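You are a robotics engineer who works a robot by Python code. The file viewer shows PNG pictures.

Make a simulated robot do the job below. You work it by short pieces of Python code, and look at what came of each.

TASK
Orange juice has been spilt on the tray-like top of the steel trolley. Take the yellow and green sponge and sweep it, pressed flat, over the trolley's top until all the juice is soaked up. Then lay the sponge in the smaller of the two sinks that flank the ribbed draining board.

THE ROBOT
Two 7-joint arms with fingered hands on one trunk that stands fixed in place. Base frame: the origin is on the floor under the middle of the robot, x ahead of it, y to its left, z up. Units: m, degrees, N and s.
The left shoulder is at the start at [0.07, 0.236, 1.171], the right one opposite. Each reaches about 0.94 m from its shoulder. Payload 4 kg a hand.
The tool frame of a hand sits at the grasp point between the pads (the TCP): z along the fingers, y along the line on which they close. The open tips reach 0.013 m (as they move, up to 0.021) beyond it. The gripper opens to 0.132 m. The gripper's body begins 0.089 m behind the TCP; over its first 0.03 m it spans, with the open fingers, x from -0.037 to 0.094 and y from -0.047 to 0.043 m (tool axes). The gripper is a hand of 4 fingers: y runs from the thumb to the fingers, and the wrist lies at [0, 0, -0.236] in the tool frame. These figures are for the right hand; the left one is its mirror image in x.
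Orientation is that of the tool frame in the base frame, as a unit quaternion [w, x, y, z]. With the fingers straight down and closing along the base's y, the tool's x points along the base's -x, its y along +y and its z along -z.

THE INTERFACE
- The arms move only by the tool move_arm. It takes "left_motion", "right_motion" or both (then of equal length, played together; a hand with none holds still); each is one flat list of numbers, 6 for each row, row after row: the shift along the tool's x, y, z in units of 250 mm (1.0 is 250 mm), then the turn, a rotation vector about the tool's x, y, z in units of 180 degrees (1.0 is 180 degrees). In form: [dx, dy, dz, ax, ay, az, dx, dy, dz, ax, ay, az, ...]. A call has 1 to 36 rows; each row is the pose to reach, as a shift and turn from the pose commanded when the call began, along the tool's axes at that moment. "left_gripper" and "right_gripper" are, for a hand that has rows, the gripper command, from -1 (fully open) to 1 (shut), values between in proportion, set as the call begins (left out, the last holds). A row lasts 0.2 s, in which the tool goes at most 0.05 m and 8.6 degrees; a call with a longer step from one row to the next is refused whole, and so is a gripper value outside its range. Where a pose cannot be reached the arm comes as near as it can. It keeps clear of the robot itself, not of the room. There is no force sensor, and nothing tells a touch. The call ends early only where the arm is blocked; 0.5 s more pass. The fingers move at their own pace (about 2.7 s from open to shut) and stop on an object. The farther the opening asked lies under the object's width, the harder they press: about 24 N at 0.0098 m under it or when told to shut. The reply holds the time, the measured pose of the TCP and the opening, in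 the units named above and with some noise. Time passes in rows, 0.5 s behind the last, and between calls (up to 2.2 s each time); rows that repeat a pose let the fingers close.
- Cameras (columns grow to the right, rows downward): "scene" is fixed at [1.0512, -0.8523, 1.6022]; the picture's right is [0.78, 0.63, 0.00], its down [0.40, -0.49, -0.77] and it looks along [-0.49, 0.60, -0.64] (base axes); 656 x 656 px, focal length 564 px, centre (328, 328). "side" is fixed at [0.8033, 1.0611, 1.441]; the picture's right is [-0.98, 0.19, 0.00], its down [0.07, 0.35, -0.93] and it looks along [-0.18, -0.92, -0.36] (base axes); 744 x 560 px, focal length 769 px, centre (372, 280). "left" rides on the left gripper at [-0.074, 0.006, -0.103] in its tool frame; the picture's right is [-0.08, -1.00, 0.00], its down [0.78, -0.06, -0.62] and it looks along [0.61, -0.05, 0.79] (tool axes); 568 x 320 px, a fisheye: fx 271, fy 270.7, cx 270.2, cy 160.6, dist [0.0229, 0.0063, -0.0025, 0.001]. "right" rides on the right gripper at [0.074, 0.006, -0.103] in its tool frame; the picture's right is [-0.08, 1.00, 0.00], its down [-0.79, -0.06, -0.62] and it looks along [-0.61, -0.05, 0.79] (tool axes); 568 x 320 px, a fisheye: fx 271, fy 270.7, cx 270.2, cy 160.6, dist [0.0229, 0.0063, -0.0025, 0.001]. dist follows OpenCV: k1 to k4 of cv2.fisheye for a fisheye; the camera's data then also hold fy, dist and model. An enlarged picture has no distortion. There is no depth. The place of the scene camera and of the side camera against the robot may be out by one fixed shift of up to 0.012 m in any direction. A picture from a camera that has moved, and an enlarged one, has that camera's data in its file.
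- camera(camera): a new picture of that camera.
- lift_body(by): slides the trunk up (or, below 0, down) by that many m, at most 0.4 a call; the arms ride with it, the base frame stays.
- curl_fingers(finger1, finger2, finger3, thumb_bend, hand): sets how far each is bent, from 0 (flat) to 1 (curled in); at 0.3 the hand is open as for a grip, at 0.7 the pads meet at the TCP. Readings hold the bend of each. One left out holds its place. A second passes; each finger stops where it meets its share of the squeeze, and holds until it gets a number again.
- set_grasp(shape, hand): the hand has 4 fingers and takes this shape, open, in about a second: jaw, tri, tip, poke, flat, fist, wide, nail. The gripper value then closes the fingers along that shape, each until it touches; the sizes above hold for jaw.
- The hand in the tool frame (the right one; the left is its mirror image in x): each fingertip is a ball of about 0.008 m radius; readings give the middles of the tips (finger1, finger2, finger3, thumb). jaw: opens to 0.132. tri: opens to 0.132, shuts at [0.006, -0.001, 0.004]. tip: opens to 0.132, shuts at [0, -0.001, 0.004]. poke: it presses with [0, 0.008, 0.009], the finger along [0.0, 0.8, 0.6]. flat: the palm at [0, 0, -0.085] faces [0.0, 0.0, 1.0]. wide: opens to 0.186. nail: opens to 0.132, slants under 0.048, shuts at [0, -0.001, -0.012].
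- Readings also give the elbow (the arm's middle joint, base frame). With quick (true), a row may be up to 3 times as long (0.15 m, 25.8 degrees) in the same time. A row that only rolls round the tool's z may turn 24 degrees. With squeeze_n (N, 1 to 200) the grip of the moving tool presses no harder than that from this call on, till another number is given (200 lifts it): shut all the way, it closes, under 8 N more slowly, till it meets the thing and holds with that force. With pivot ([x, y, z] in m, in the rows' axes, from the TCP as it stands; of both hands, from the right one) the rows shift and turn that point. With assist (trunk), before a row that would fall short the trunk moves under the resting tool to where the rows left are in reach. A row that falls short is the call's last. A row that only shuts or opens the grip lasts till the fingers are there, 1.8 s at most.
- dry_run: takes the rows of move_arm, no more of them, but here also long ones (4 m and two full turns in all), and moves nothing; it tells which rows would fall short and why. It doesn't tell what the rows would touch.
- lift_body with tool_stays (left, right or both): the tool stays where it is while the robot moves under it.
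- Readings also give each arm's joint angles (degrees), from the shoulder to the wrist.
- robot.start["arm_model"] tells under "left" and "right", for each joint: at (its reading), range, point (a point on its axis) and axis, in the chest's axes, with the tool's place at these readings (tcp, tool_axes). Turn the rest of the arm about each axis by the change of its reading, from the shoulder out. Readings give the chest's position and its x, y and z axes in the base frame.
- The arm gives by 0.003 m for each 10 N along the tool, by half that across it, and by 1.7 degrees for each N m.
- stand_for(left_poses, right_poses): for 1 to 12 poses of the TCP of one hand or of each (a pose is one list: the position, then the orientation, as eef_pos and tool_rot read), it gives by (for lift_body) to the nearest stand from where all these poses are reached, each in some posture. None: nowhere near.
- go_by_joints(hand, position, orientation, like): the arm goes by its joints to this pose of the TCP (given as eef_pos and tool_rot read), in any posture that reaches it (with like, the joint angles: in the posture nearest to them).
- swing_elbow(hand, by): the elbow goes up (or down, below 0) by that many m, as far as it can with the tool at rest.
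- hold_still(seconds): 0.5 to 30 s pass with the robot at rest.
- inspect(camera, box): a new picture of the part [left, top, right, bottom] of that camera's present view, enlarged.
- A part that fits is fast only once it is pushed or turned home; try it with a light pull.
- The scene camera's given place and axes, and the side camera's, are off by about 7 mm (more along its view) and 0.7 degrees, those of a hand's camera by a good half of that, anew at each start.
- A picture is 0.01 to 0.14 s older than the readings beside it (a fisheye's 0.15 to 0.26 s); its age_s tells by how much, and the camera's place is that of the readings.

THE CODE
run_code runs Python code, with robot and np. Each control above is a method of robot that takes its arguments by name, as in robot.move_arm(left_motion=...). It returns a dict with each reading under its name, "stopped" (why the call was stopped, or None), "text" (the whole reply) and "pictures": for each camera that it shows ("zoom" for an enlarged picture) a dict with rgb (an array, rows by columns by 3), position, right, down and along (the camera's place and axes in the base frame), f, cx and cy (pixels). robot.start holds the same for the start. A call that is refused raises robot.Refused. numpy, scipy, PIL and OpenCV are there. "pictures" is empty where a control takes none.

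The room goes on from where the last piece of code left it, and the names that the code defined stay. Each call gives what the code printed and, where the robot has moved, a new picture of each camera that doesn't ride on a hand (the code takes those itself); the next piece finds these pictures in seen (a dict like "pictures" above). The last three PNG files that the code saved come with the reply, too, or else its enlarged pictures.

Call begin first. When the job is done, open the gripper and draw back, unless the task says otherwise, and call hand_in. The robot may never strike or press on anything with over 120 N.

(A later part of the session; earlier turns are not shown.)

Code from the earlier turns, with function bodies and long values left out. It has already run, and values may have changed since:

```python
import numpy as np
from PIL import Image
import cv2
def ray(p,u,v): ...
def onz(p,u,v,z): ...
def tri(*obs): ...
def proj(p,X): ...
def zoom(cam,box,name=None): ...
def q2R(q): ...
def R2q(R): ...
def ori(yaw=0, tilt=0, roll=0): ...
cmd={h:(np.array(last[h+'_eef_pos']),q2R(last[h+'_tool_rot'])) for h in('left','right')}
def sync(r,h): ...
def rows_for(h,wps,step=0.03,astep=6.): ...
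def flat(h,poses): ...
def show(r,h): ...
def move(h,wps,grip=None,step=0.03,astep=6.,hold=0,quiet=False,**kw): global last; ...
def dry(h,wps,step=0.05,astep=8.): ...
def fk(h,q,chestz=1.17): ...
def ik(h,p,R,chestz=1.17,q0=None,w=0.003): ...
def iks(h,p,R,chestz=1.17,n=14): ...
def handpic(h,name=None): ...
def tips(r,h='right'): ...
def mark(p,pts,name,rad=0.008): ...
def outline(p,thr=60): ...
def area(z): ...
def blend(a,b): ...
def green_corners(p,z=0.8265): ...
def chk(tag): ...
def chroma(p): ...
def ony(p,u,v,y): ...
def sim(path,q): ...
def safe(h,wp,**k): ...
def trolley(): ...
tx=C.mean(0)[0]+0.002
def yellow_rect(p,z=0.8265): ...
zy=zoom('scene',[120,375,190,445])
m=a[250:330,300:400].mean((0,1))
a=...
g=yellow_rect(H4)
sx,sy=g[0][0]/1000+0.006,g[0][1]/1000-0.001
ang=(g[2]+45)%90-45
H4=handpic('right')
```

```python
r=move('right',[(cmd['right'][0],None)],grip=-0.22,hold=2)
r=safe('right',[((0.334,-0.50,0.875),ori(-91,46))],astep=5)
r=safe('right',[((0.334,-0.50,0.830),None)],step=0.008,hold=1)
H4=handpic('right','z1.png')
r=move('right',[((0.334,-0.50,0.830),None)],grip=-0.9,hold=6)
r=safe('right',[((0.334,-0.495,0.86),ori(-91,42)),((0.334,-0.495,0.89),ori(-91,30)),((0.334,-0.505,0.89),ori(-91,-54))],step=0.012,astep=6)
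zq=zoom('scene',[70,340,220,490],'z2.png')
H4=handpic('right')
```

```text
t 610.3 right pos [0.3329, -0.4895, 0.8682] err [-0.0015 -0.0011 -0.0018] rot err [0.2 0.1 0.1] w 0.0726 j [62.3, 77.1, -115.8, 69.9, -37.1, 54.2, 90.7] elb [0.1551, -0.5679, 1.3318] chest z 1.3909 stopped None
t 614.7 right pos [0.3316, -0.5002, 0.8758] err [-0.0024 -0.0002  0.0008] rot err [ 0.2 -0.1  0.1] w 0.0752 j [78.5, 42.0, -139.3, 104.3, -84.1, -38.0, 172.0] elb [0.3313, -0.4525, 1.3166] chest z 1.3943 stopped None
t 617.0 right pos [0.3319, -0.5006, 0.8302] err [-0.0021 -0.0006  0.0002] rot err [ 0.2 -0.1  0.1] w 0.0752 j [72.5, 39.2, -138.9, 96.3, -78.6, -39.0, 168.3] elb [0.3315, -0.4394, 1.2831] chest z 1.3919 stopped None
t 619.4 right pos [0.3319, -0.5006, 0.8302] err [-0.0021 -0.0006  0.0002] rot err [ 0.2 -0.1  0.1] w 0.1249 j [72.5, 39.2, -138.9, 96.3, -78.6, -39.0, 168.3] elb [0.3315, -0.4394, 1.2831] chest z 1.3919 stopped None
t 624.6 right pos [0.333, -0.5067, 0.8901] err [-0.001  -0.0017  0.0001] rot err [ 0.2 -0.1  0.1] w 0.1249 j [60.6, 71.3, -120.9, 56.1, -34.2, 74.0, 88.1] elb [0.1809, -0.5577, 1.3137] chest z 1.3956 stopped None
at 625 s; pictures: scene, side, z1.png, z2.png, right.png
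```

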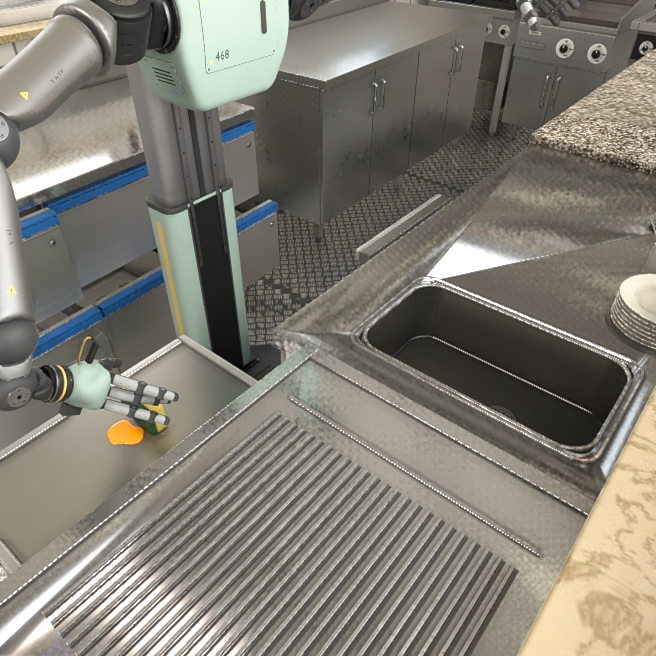

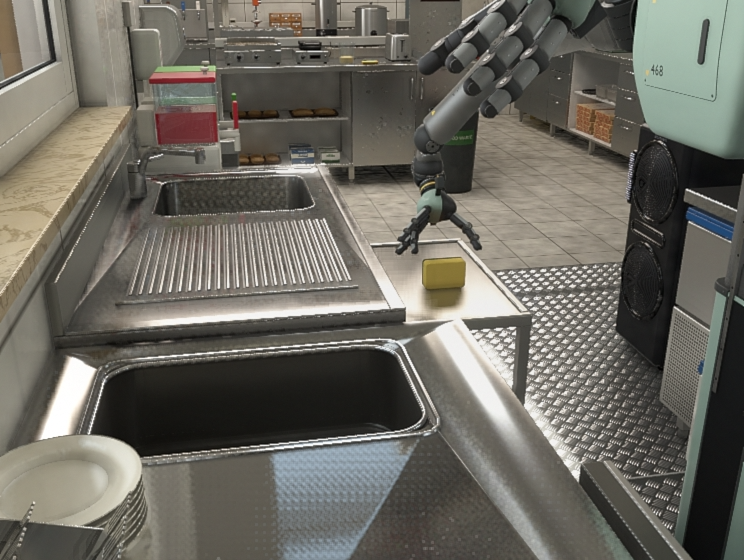

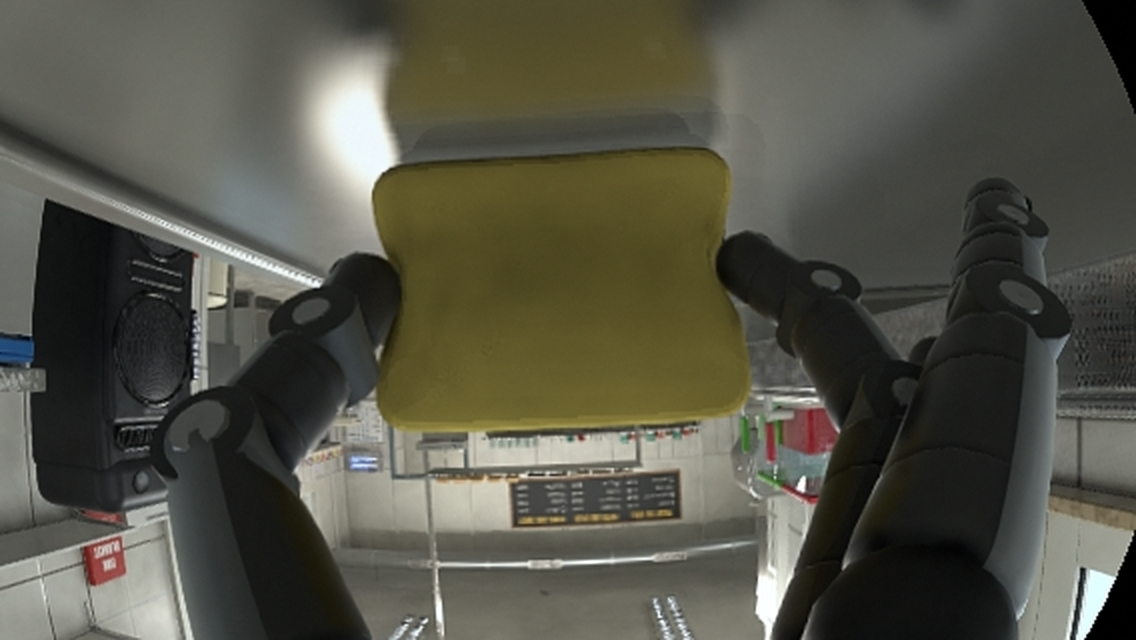

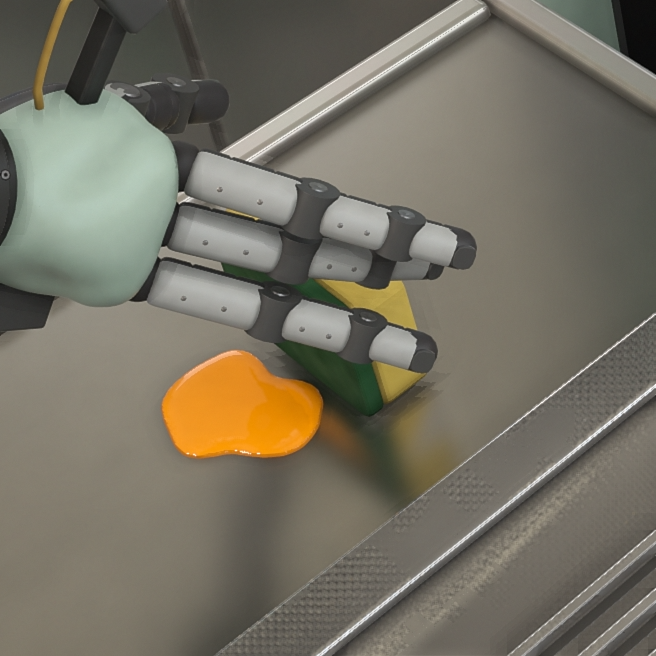

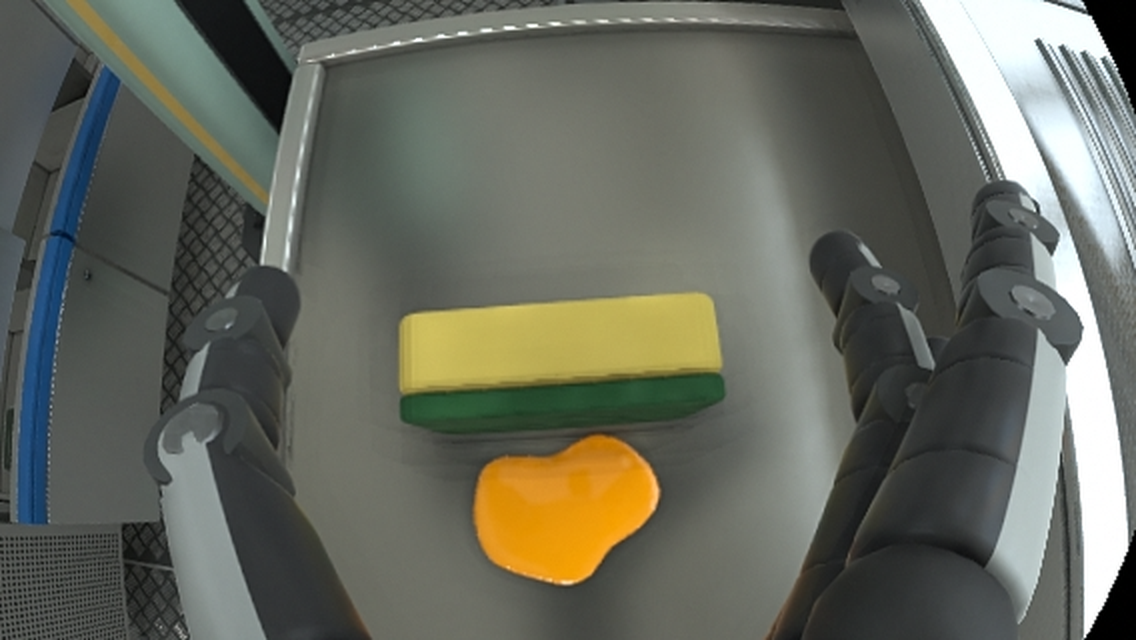

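```python
C=np.array([onz(H4,u/2,v/2,0.86) for u,v in [(399,315),(712,292),(726,392),(400,418)]]);print(C.mean(0))
ty=C.mean(0)[1]-0.0115;tx=C.mean(0)[0]+0.002
r=safe('right',[((tx,ty,0.875),ori(-90,-54)),((tx,ty,0.832),None)],step=0.008,hold=1)
r=move('right',[((tx,ty,0.832),None)],grip=-0.16,hold=7)
r=move('right',[((tx,ty,0.875),None)],step=0.01)
H5=handpic('right','z1.png')
r=safe('right',[((tx,-0.485,0.875),ori(-90,36))],astep=5)
r=safe('right',[((tx,-0.485,0.8255),None)],step=0.008,hold=1)
r=move('right',[((tx,-0.485,0.8255),None)],grip=-0.9,hold=6)
r=safe('right',[((tx,-0.48,0.875),ori(-90,30))],step=0.012)
r=safe('right',[((tx,-0.485,0.88),ori(-90,0)),((0.336,-0.487,0.88),ori(0,0))],astep=7)
r=robot.set_grasp(shape='jaw',hand='right')
r=move('right',[((0.336,-0.487,0.87),None)],grip=-0.4,hold=3)
H4=handpic('right');g=green_corners(H4);print(g)
```

```text
[ 0.33599489 -0.51265513  0.86      ]
t 627.2 right pos [0.3361, -0.5245, 0.8319] err [-0.0019 -0.0003 -0.0001] rot err [ 0.1  0.  -0.2] w 0.1249 j [44.8, 57.7, -115.7, 31.1, -23.9, 86.0, 92.2] elb [0.2049, -0.513, 1.2355] chest z 1.3946 stopped None
t 630.5 right pos [0.3361, -0.5242, 0.8319] err [-0.0019 -0.     -0.0001] rot err [ 0.2 -0.  -0.3] w 0.0695 j [44.7, 57.7, -115.7, 31.0, -23.9, 86.1, 92.2] elb [0.2049, -0.513, 1.2355] chest z 1.3947 stopped None
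t 631.9 right pos [0.3346, -0.5242, 0.8749] err [-0.0034 -0.     -0.0001] rot err [0.  0.  0.3] w 0.0704 j [56.9, 66.2, -122.3, 46.0, -31.0, 80.5, 88.2] elb [0.1992, -0.5455, 1.2903] chest z 1.3947 stopped None
t 636.1 right pos [0.3365, -0.4854, 0.8763] err [-0.0015 -0.0004  0.0013] rot err [ 0.1 -0.1  0.1] w 0.0704 j [74.2, 55.8, -123.9, 108.6, -81.9, -42.8, 156.6] elb [0.2741, -0.5096, 1.3194] chest z 1.3944 stopped None
t 637.9 right pos [0.3366, -0.484, 0.8267] err [-0.0014  0.001   0.0012] rot err [ 0.2 -0.1  0.1] w 0.0704 j [68.0, 52.0, -123.9, 100.4, -74.1, -44.2, 151.9] elb [0.2801, -0.495, 1.2907] chest z 1.3944 stopped None
t 640.3 right pos [0.3367, -0.484, 0.8268] err [-0.0013  0.001   0.0013] rot err [ 0.1 -0.1  0.1] w 0.1254 j [68.0, 52.0, -123.9, 100.4, -74.1, -44.2, 151.8] elb [0.2801, -0.495, 1.2907] chest z 1.3944 stopped None
t 642.4 right pos [0.3364, -0.4802, 0.8738] err [-0.0016 -0.0002 -0.0012] rot err [-0.1 -0.2  0.2] w 0.1254 j [75.7, 61.6, -122.6, 110.8, -75.2, -41.1, 147.2] elb [0.2495, -0.5282, 1.3289] chest z 1.3942 stopped None
t 646.5 right pos [0.3351, -0.4873, 0.881] err [-0.0009 -0.0003  0.001 ] rot err [0.  0.  0.1] w 0.1254 j [76.8, 84.0, -116.2, 106.5, -52.1, -11.8, 18.7] elb [0.1288, -0.5808, 1.3662] chest z 1.3959 stopped None
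t 648.9 right pos [0.3341, -0.4881, 0.8701] err [-0.0019 -0.0011  0.0001] rot err [-0.2  0.  -0.1] w 0.0962 j [75.5, 83.0, -116.7, 105.1, -50.1, -11.7, 18.4] elb [0.1355, -0.5772, 1.3664] chest z 1.3959 stopped None
((326.8664245605469, -490.98211669921875), (64.3344955444336, 93.85386657714844), 89.55400085449219)
at 649 s; pictures: scene, side, z1.png, right.png
```

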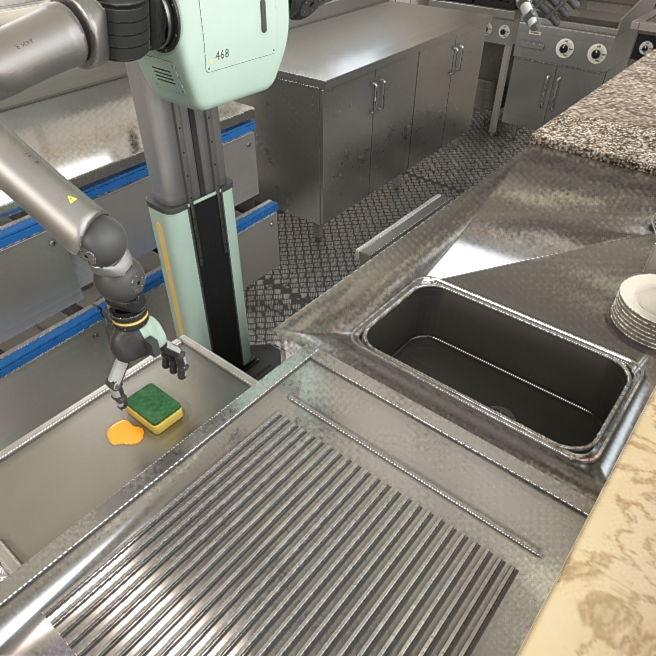

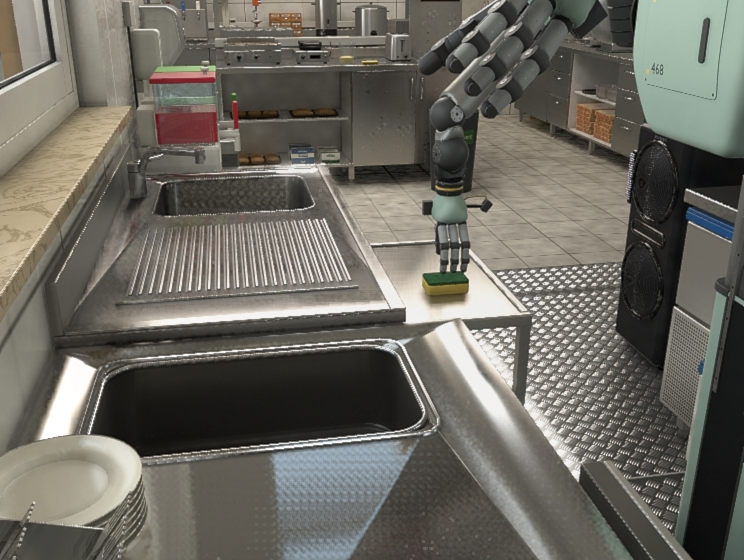

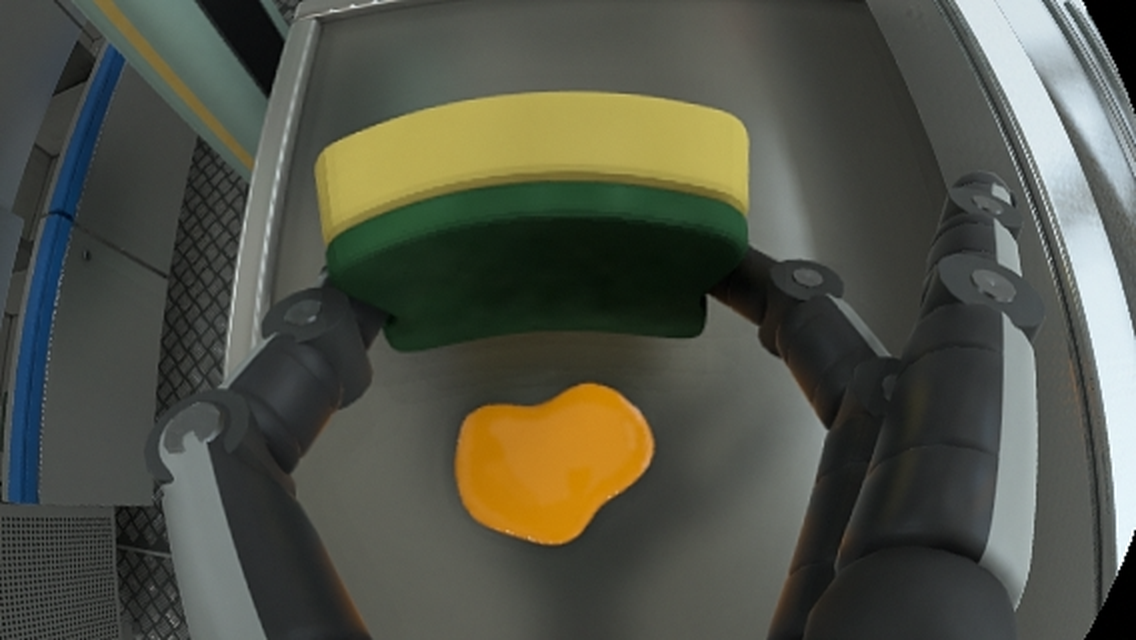

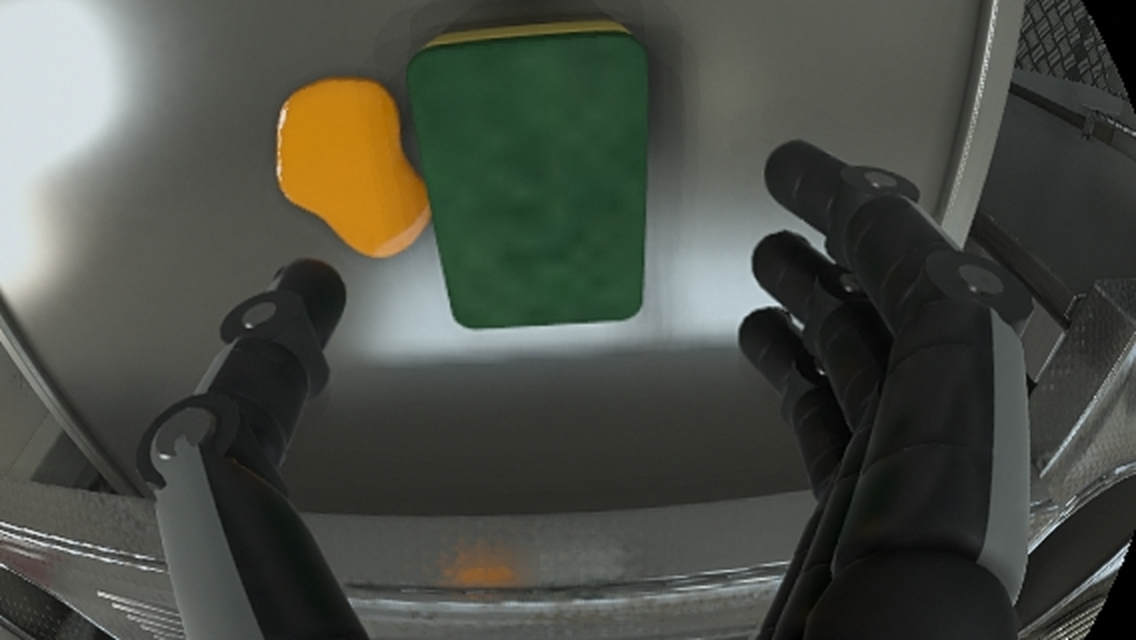

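```python
r=move('right',[((0.334,-0.4915,0.821),ori(-0.5,0))],step=0.01,hold=1)
r=move('right',[((0.334,-0.4915,0.821),None)],grip=0.3,hold=7)
zz=0.8155
wp=[((0.334,-0.48,zz),None),((0.334,-0.42,zz),None)]
for x0,x1 in [(0.282,0.31),(0.395,0.362)]:
    wp+=[((x0,-0.42,zz),None),((x0,-0.715,zz),None),((x1,-0.715,zz),None),((x1,-0.42,zz),None)]
r=move('right',wp,step=0.01)
wp=[((0.335,-0.44,zz),None)]
for i in range(2): wp+=[((0.335,-0.68,zz),None),((0.335,-0.44,zz),None)]
r=move('right',wp,step=0.007)
r=move('right',[((0.335,-0.44,0.86),None),((0.38,-0.38,1.0),None)],step=0.018)
a=chk('final');print(trolley())
z4b=zoom('scene',[0,320,290,610],'z1.png');z5b=zoom('side',[360,220,550,340],'z2.png')
H4=handpic('right')
```

```text
t 651.1 right pos [0.3319, -0.492, 0.8213] err [-0.0021 -0.0005  0.0003] rot err [-0.1  0.1 -0.2] w 0.0914 j [69.1, 77.7, -118.5, 98.6, -41.8, -10.9, 17.8] elb [0.1604, -0.5674, 1.3489] chest z 1.3959 stopped None
t 653.8 right pos [0.332, -0.4917, 0.8218] err [-0.002  -0.0002  0.0008] rot err [-0.1  0.1 -0.2] w 0.0458 j [69.1, 77.7, -118.5, 98.7, -41.9, -10.9, 17.8] elb [0.1604, -0.5674, 1.3489] chest z 1.3959 stopped None
t 686.1 right pos [0.361, -0.423, 0.8173] err [-0.001  -0.003   0.0018] rot err [-0.1  0.1  0. ] w 0.0468 j [68.5, 70.4, -115.0, 102.4, -46.3, -15.9, 27.9] elb [0.2011, -0.5536, 1.3263] chest z 1.3898 stopped None
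t 717.3 right pos [0.3343, -0.4408, 0.8174] err [-0.0007 -0.0008  0.0019] rot err [-0.1  0.1  0. ] w 0.0465 j [67.9, 74.7, -116.8, 104.2, -43.6, -16.3, 24.5] elb [0.1739, -0.5622, 1.3349] chest z 1.3898 stopped None
t 720.2 right pos [0.378, -0.3804, 1.0017] err [-0.002  -0.0004  0.0017] rot err [0.1 0.1 0. ] w 0.0465 j [89.2, 77.5, -104.4, 123.6, -77.3, -8.5, 45.6] elb [0.1751, -0.569, 1.3832] chest z 1.3897 stopped None
final (45506, array([251.7, 164.7,  41. ]))
[(array([ 0.0016, -0.0029]), 0.59), (array([ 0.0014, -0.0025]), 0.87)]
at 720 s; pictures: scene, side, z1.png, z2.png, right.png
```

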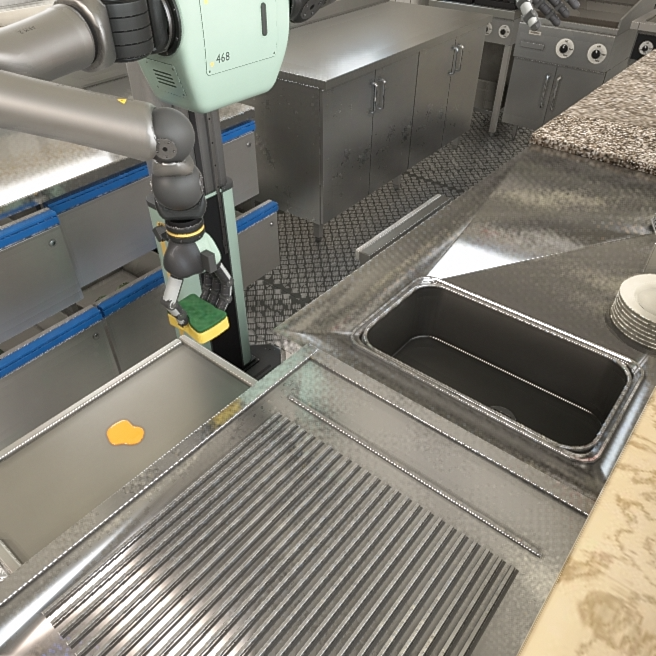

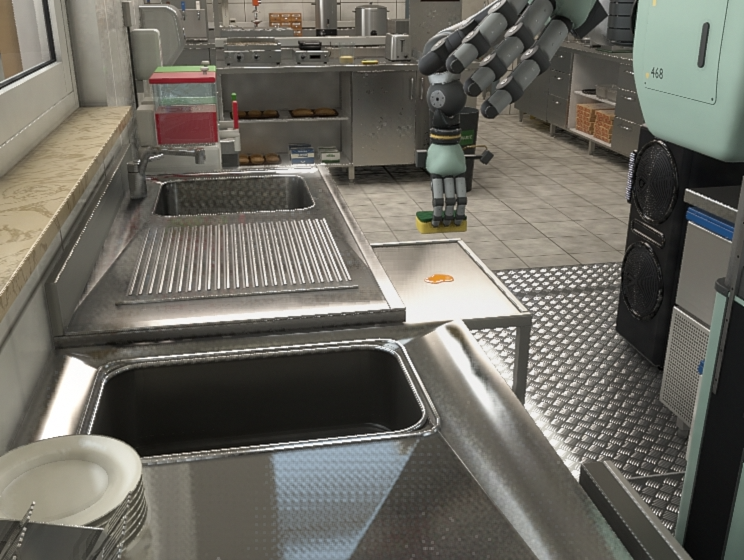

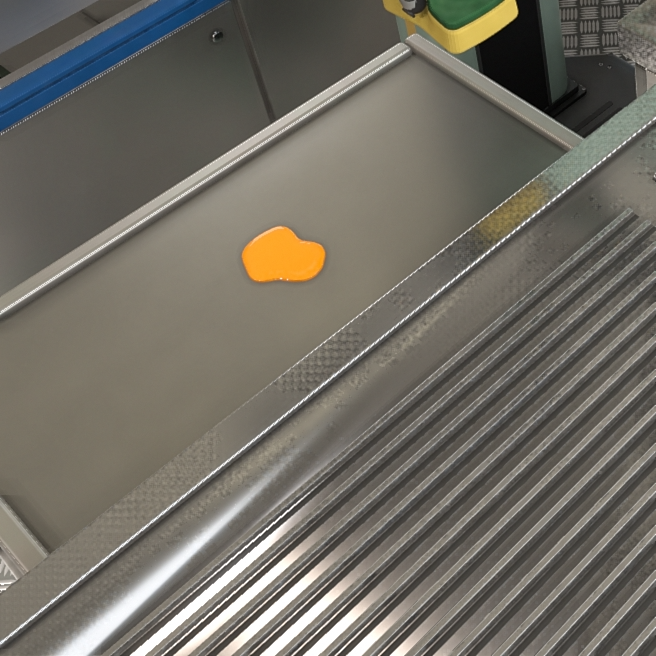

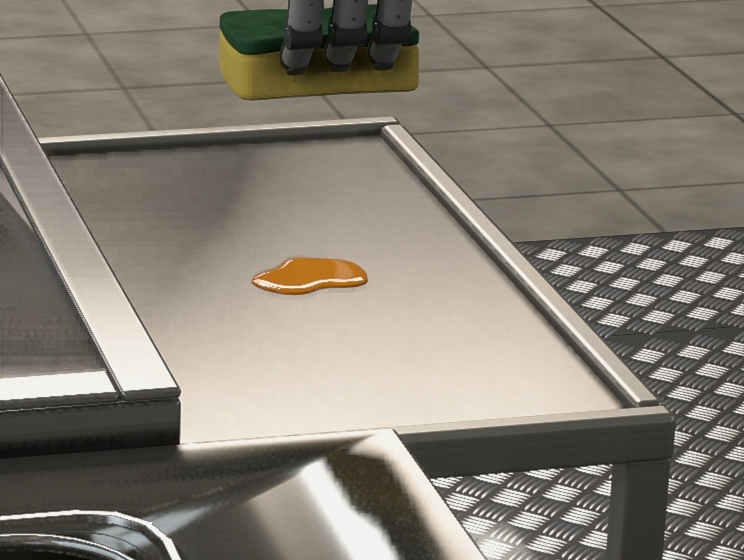

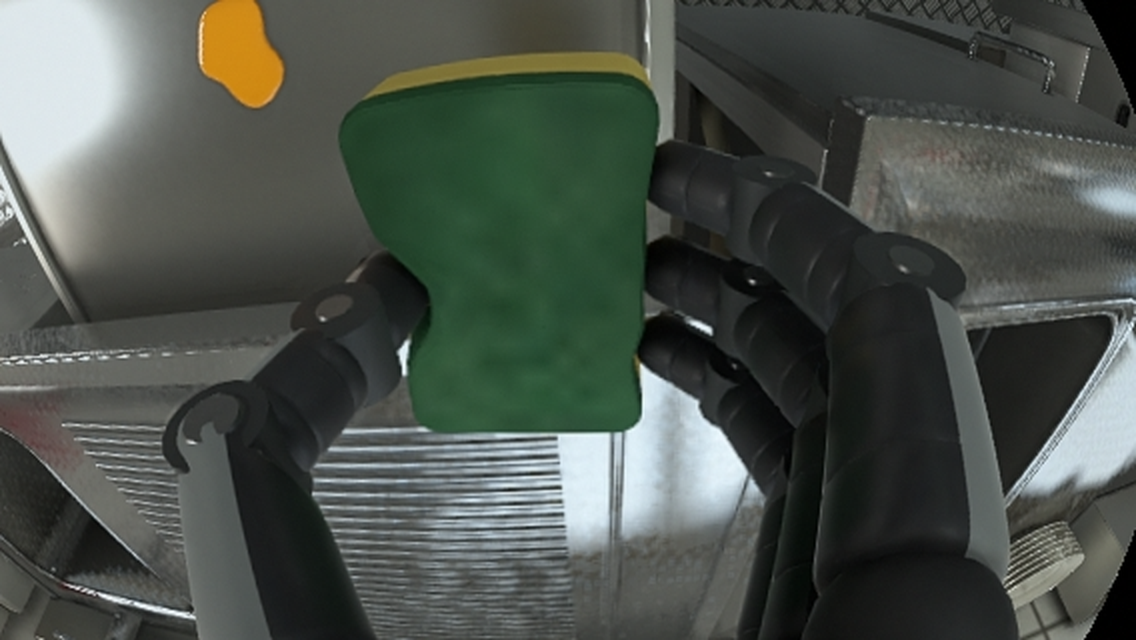

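```python
r=safe('right',[((0.48,-0.30,1.02),ori(3,8)),((0.58,-0.17,1.0),ori(8,10))],step=0.025)
r=robot.lift_body(by=-0.22,tool_stays='both');show(r,'right');print(r['left_eef_pos'])
r=safe('right',[((0.67,-0.01,0.96),ori(15,8)),((0.675,0.0,0.87),ori(18,3)),((0.675,0.003,0.83),ori(20,2))],step=0.02)
r=robot.lift_body(by=-0.10,tool_stays='right');show(r,'right');print(r['left_eef_pos'])
r=safe('right',[((0.674,0.01,0.76),ori(21,1))],step=0.012)
r=safe('right',[((0.674,0.01,0.7195),ori(21,0.5))],step=0.007,hold=2)
H5=handpic('right')
zs=zoom('scene',[380,290,510,420],'z1.png')
```

```text
t 723.9 right pos [0.5782, -0.171, 1.0013] err [-0.0018 -0.001   0.0013] rot err [ 0.1  0.  -0.2] w 0.0464 j [86.9, 35.3, -99.8, 95.2, -72.2, -11.5, 51.0] elb [0.3722, -0.4107, 1.3708] chest z 1.393 stopped None
t 727.8 right pos [0.5787, -0.1707, 1.0022] err [-0.0013 -0.0007  0.0022] rot err [ 0.1  0.  -0.2] w 0.0464 j [115.7, 34.3, -101.9, 98.6, -83.8, 12.9, 56.1] elb [0.3472, -0.407, 1.2993] chest z 1.1726 stopped None
[0.5977, 0.4041, 1.3734]
t 731.9 right pos [0.6738, 0.004, 0.8314] err [-0.0012  0.001   0.0014] rot err [-0.1 -0.2  0.2] w 0.0464 j [97.7, -10.9, -126.9, 39.9, -66.9, 32.3, 35.7] elb [0.4045, -0.1437, 1.2014] chest z 1.1729 stopped None
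t 734.1 right pos [0.6742, 0.0042, 0.8311] err [-0.0008  0.0012  0.0011] rot err [0.2 0.1 0. ] w 0.0464 j [107.5, -11.9, -128.4, 40.0, -72.6, 42.0, 33.3] elb [0.3955, -0.1403, 1.1583] chest z 1.0767 stopped None
[0.5964, 0.4043, 1.2725]
t 736.2 right pos [0.6726, 0.0123, 0.7606] err [-0.0014  0.0023  0.0006] rot err [ 0.3 -0.1  0.2] w 0.0464 j [100.2, -13.8, -129.9, 37.1, -68.5, 38.6, 34.2] elb [0.3989, -0.1295, 1.1136] chest z 1.0767 stopped None
t 737.9 right pos [0.6719, 0.0094, 0.7208] err [-0.0021 -0.0006  0.0013] rot err [ 0.1 -0.2  0.2] w 0.0464 j [95.5, -15.4, -133.1, 33.0, -65.9, 39.0, 34.2] elb [0.3989, -0.1204, 1.0856] chest z 1.0767 stopped None
at 738 s; pictures: scene, side, right.png, z1.png
```

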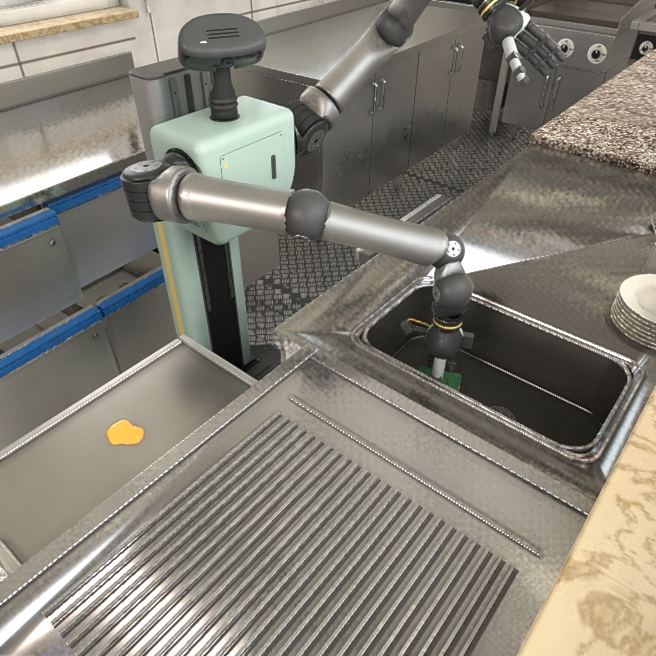

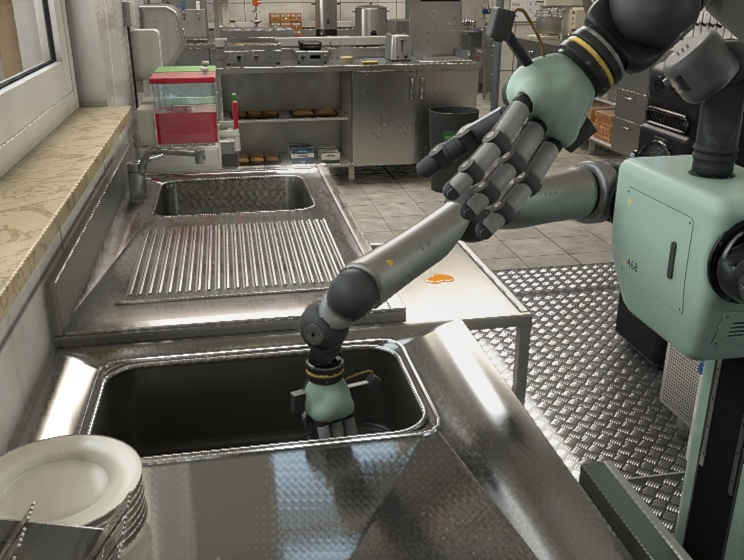

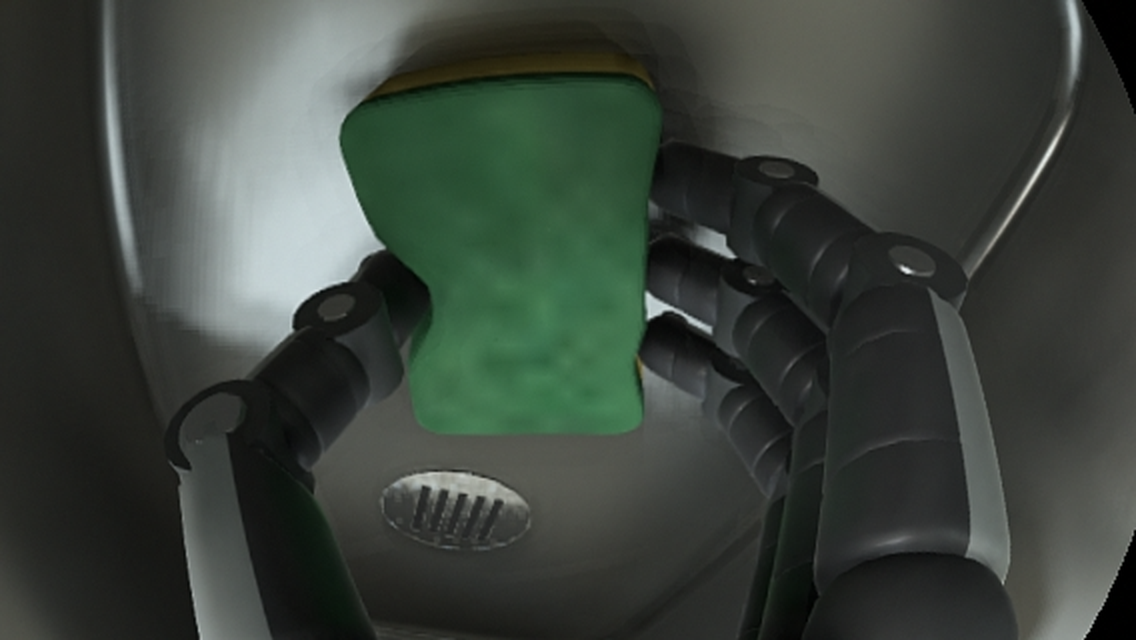

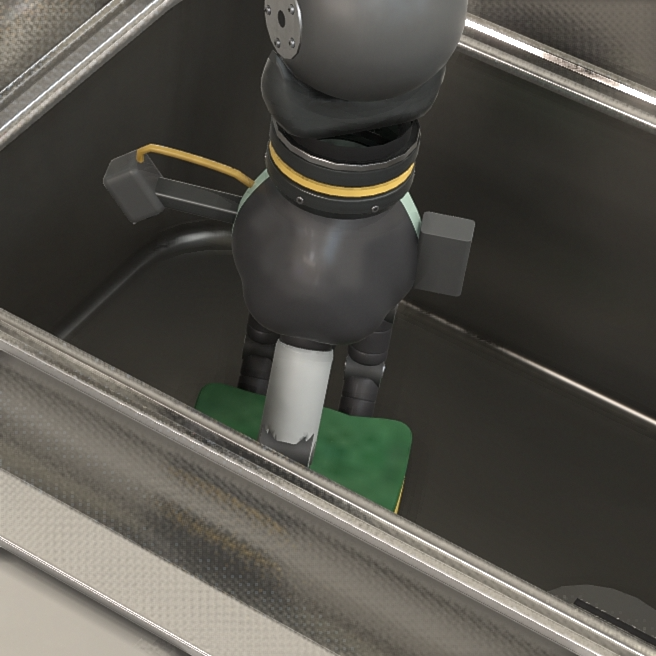

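```python
r=move('right',[((0.674,0.01,0.718),None)],hold=1)
r=move('right',[((0.674,0.01,0.718),None)],grip=-0.5,hold=5)
r=safe('right',[((0.674,0.008,0.82),None)],step=0.014)
H5=handpic('right')
r=robot.lift_body(by=0.14);sync(r,'right');sync(r,'left')
r=safe('right',[((0.66,-0.02,1.0),ori(18,10)),((0.60,-0.20,1.05),ori(8,20))],step=0.025,grip=-1)
r=robot.hold_still(seconds=2)
zs=zoom('scene',[340,260,540,460],'z1.png')
z4b=zoom('scene',[0,320,290,610],'z2.png')
print(trolley(),area(zoom('scene',[85,395,165,475])))
```

```text
t 738.4 right pos [0.6719, 0.009, 0.7209] err [-0.0021 -0.001   0.0029] rot err [ 0.1 -0.2  0.2] w 0.0465 j [95.4, -15.3, -133.0, 33.1, -65.9, 38.7, 34.2] elb [0.3993, -0.1248, 1.0854] chest z 1.0767 stopped None
t 740.8 right pos [0.6719, 0.0089, 0.7205] err [-0.0021 -0.0011  0.0025] rot err [ 0.1 -0.2  0.2] w 0.0975 j [95.3, -15.3, -133.0, 33.1, -65.9, 38.7, 34.2] elb [0.3993, -0.1248, 1.0854] chest z 1.0767 stopped None
t 742.9 right pos [0.6719, 0.0096, 0.8216] err [-0.0021  0.0016  0.0016] rot err [-0.1 -0.2  0.2] w 0.0975 j [107.8, -14.8, -134.7, 38.8, -69.2, 48.0, 34.9] elb [0.3909, -0.1273, 1.1502] chest z 1.0714 stopped None
t 748.0 right pos [0.5998, -0.1989, 1.0496] err [-0.0002  0.0011 -0.0004] rot err [ 0.1  0.  -0.2] w 0.1315 j [124.2, 40.1, -113.1, 106.0, -71.2, 7.8, 57.7] elb [0.3141, -0.4384, 1.3627] chest z 1.2114 stopped None
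[(array([ 0.0011, -0.0015]), 0.59), (array([ 0.0014, -0.0025]), 0.87)] (45500, array([251.6, 164.6,  41. ]))
at 750 s; pictures: scene, side, right.png, z1.png, z2.png
```

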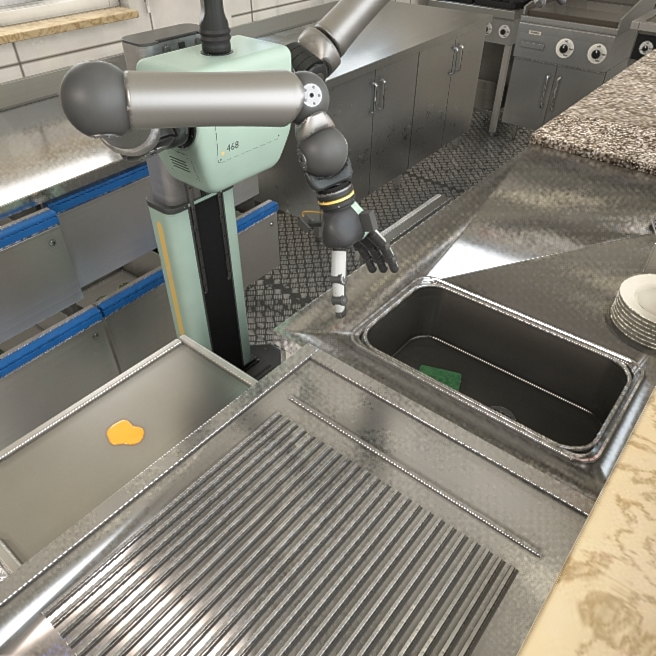

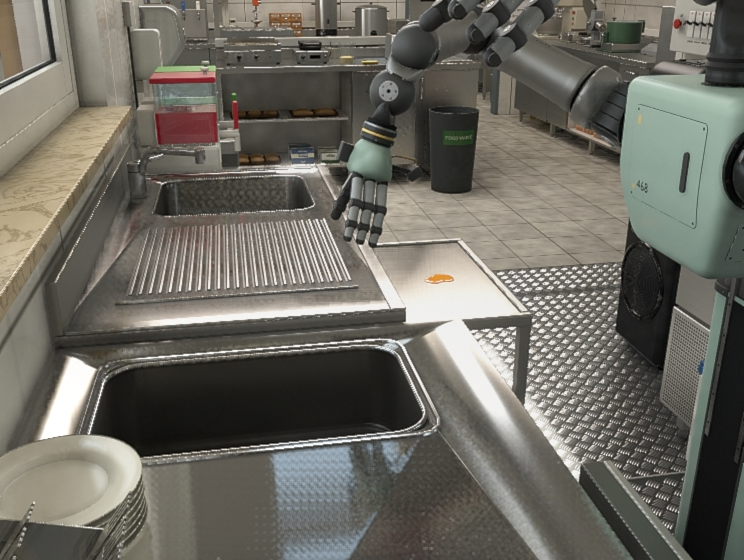

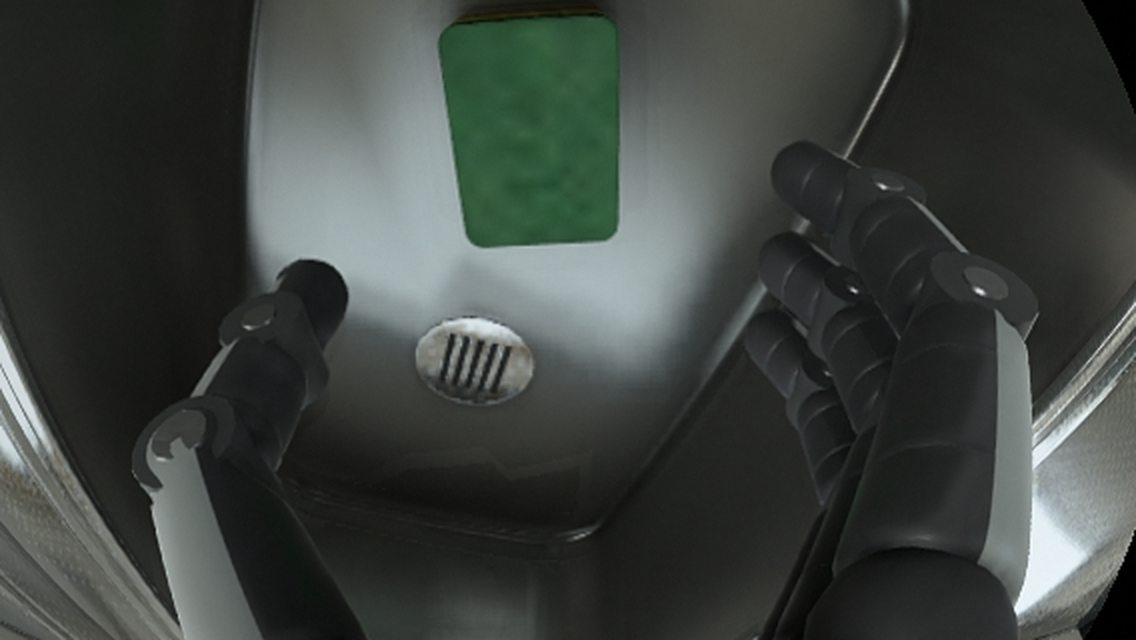

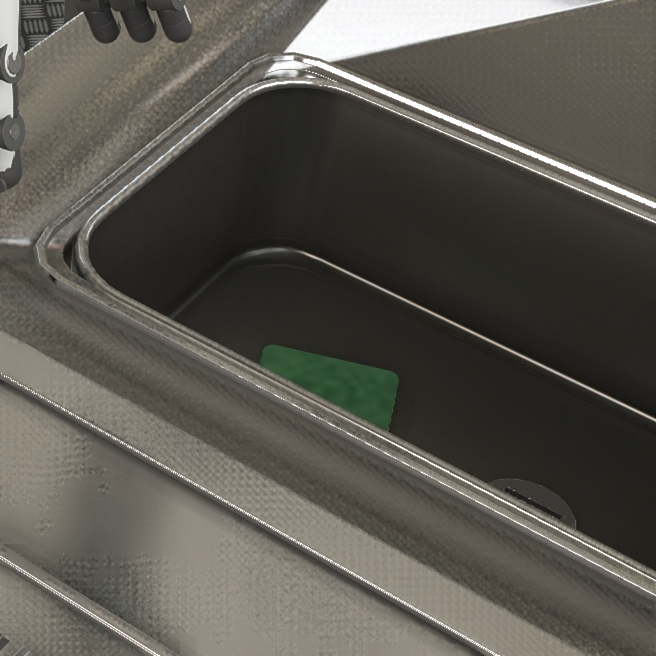

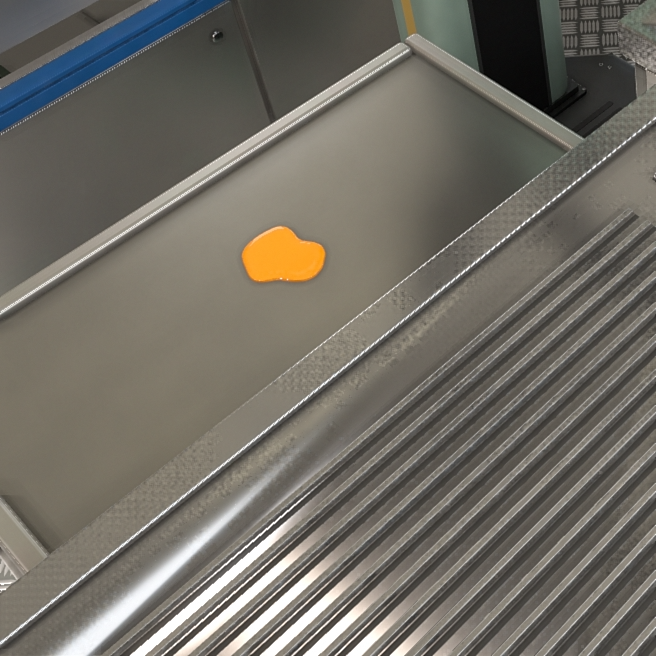

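Request:
hand_in()

```text
Handed in.
```

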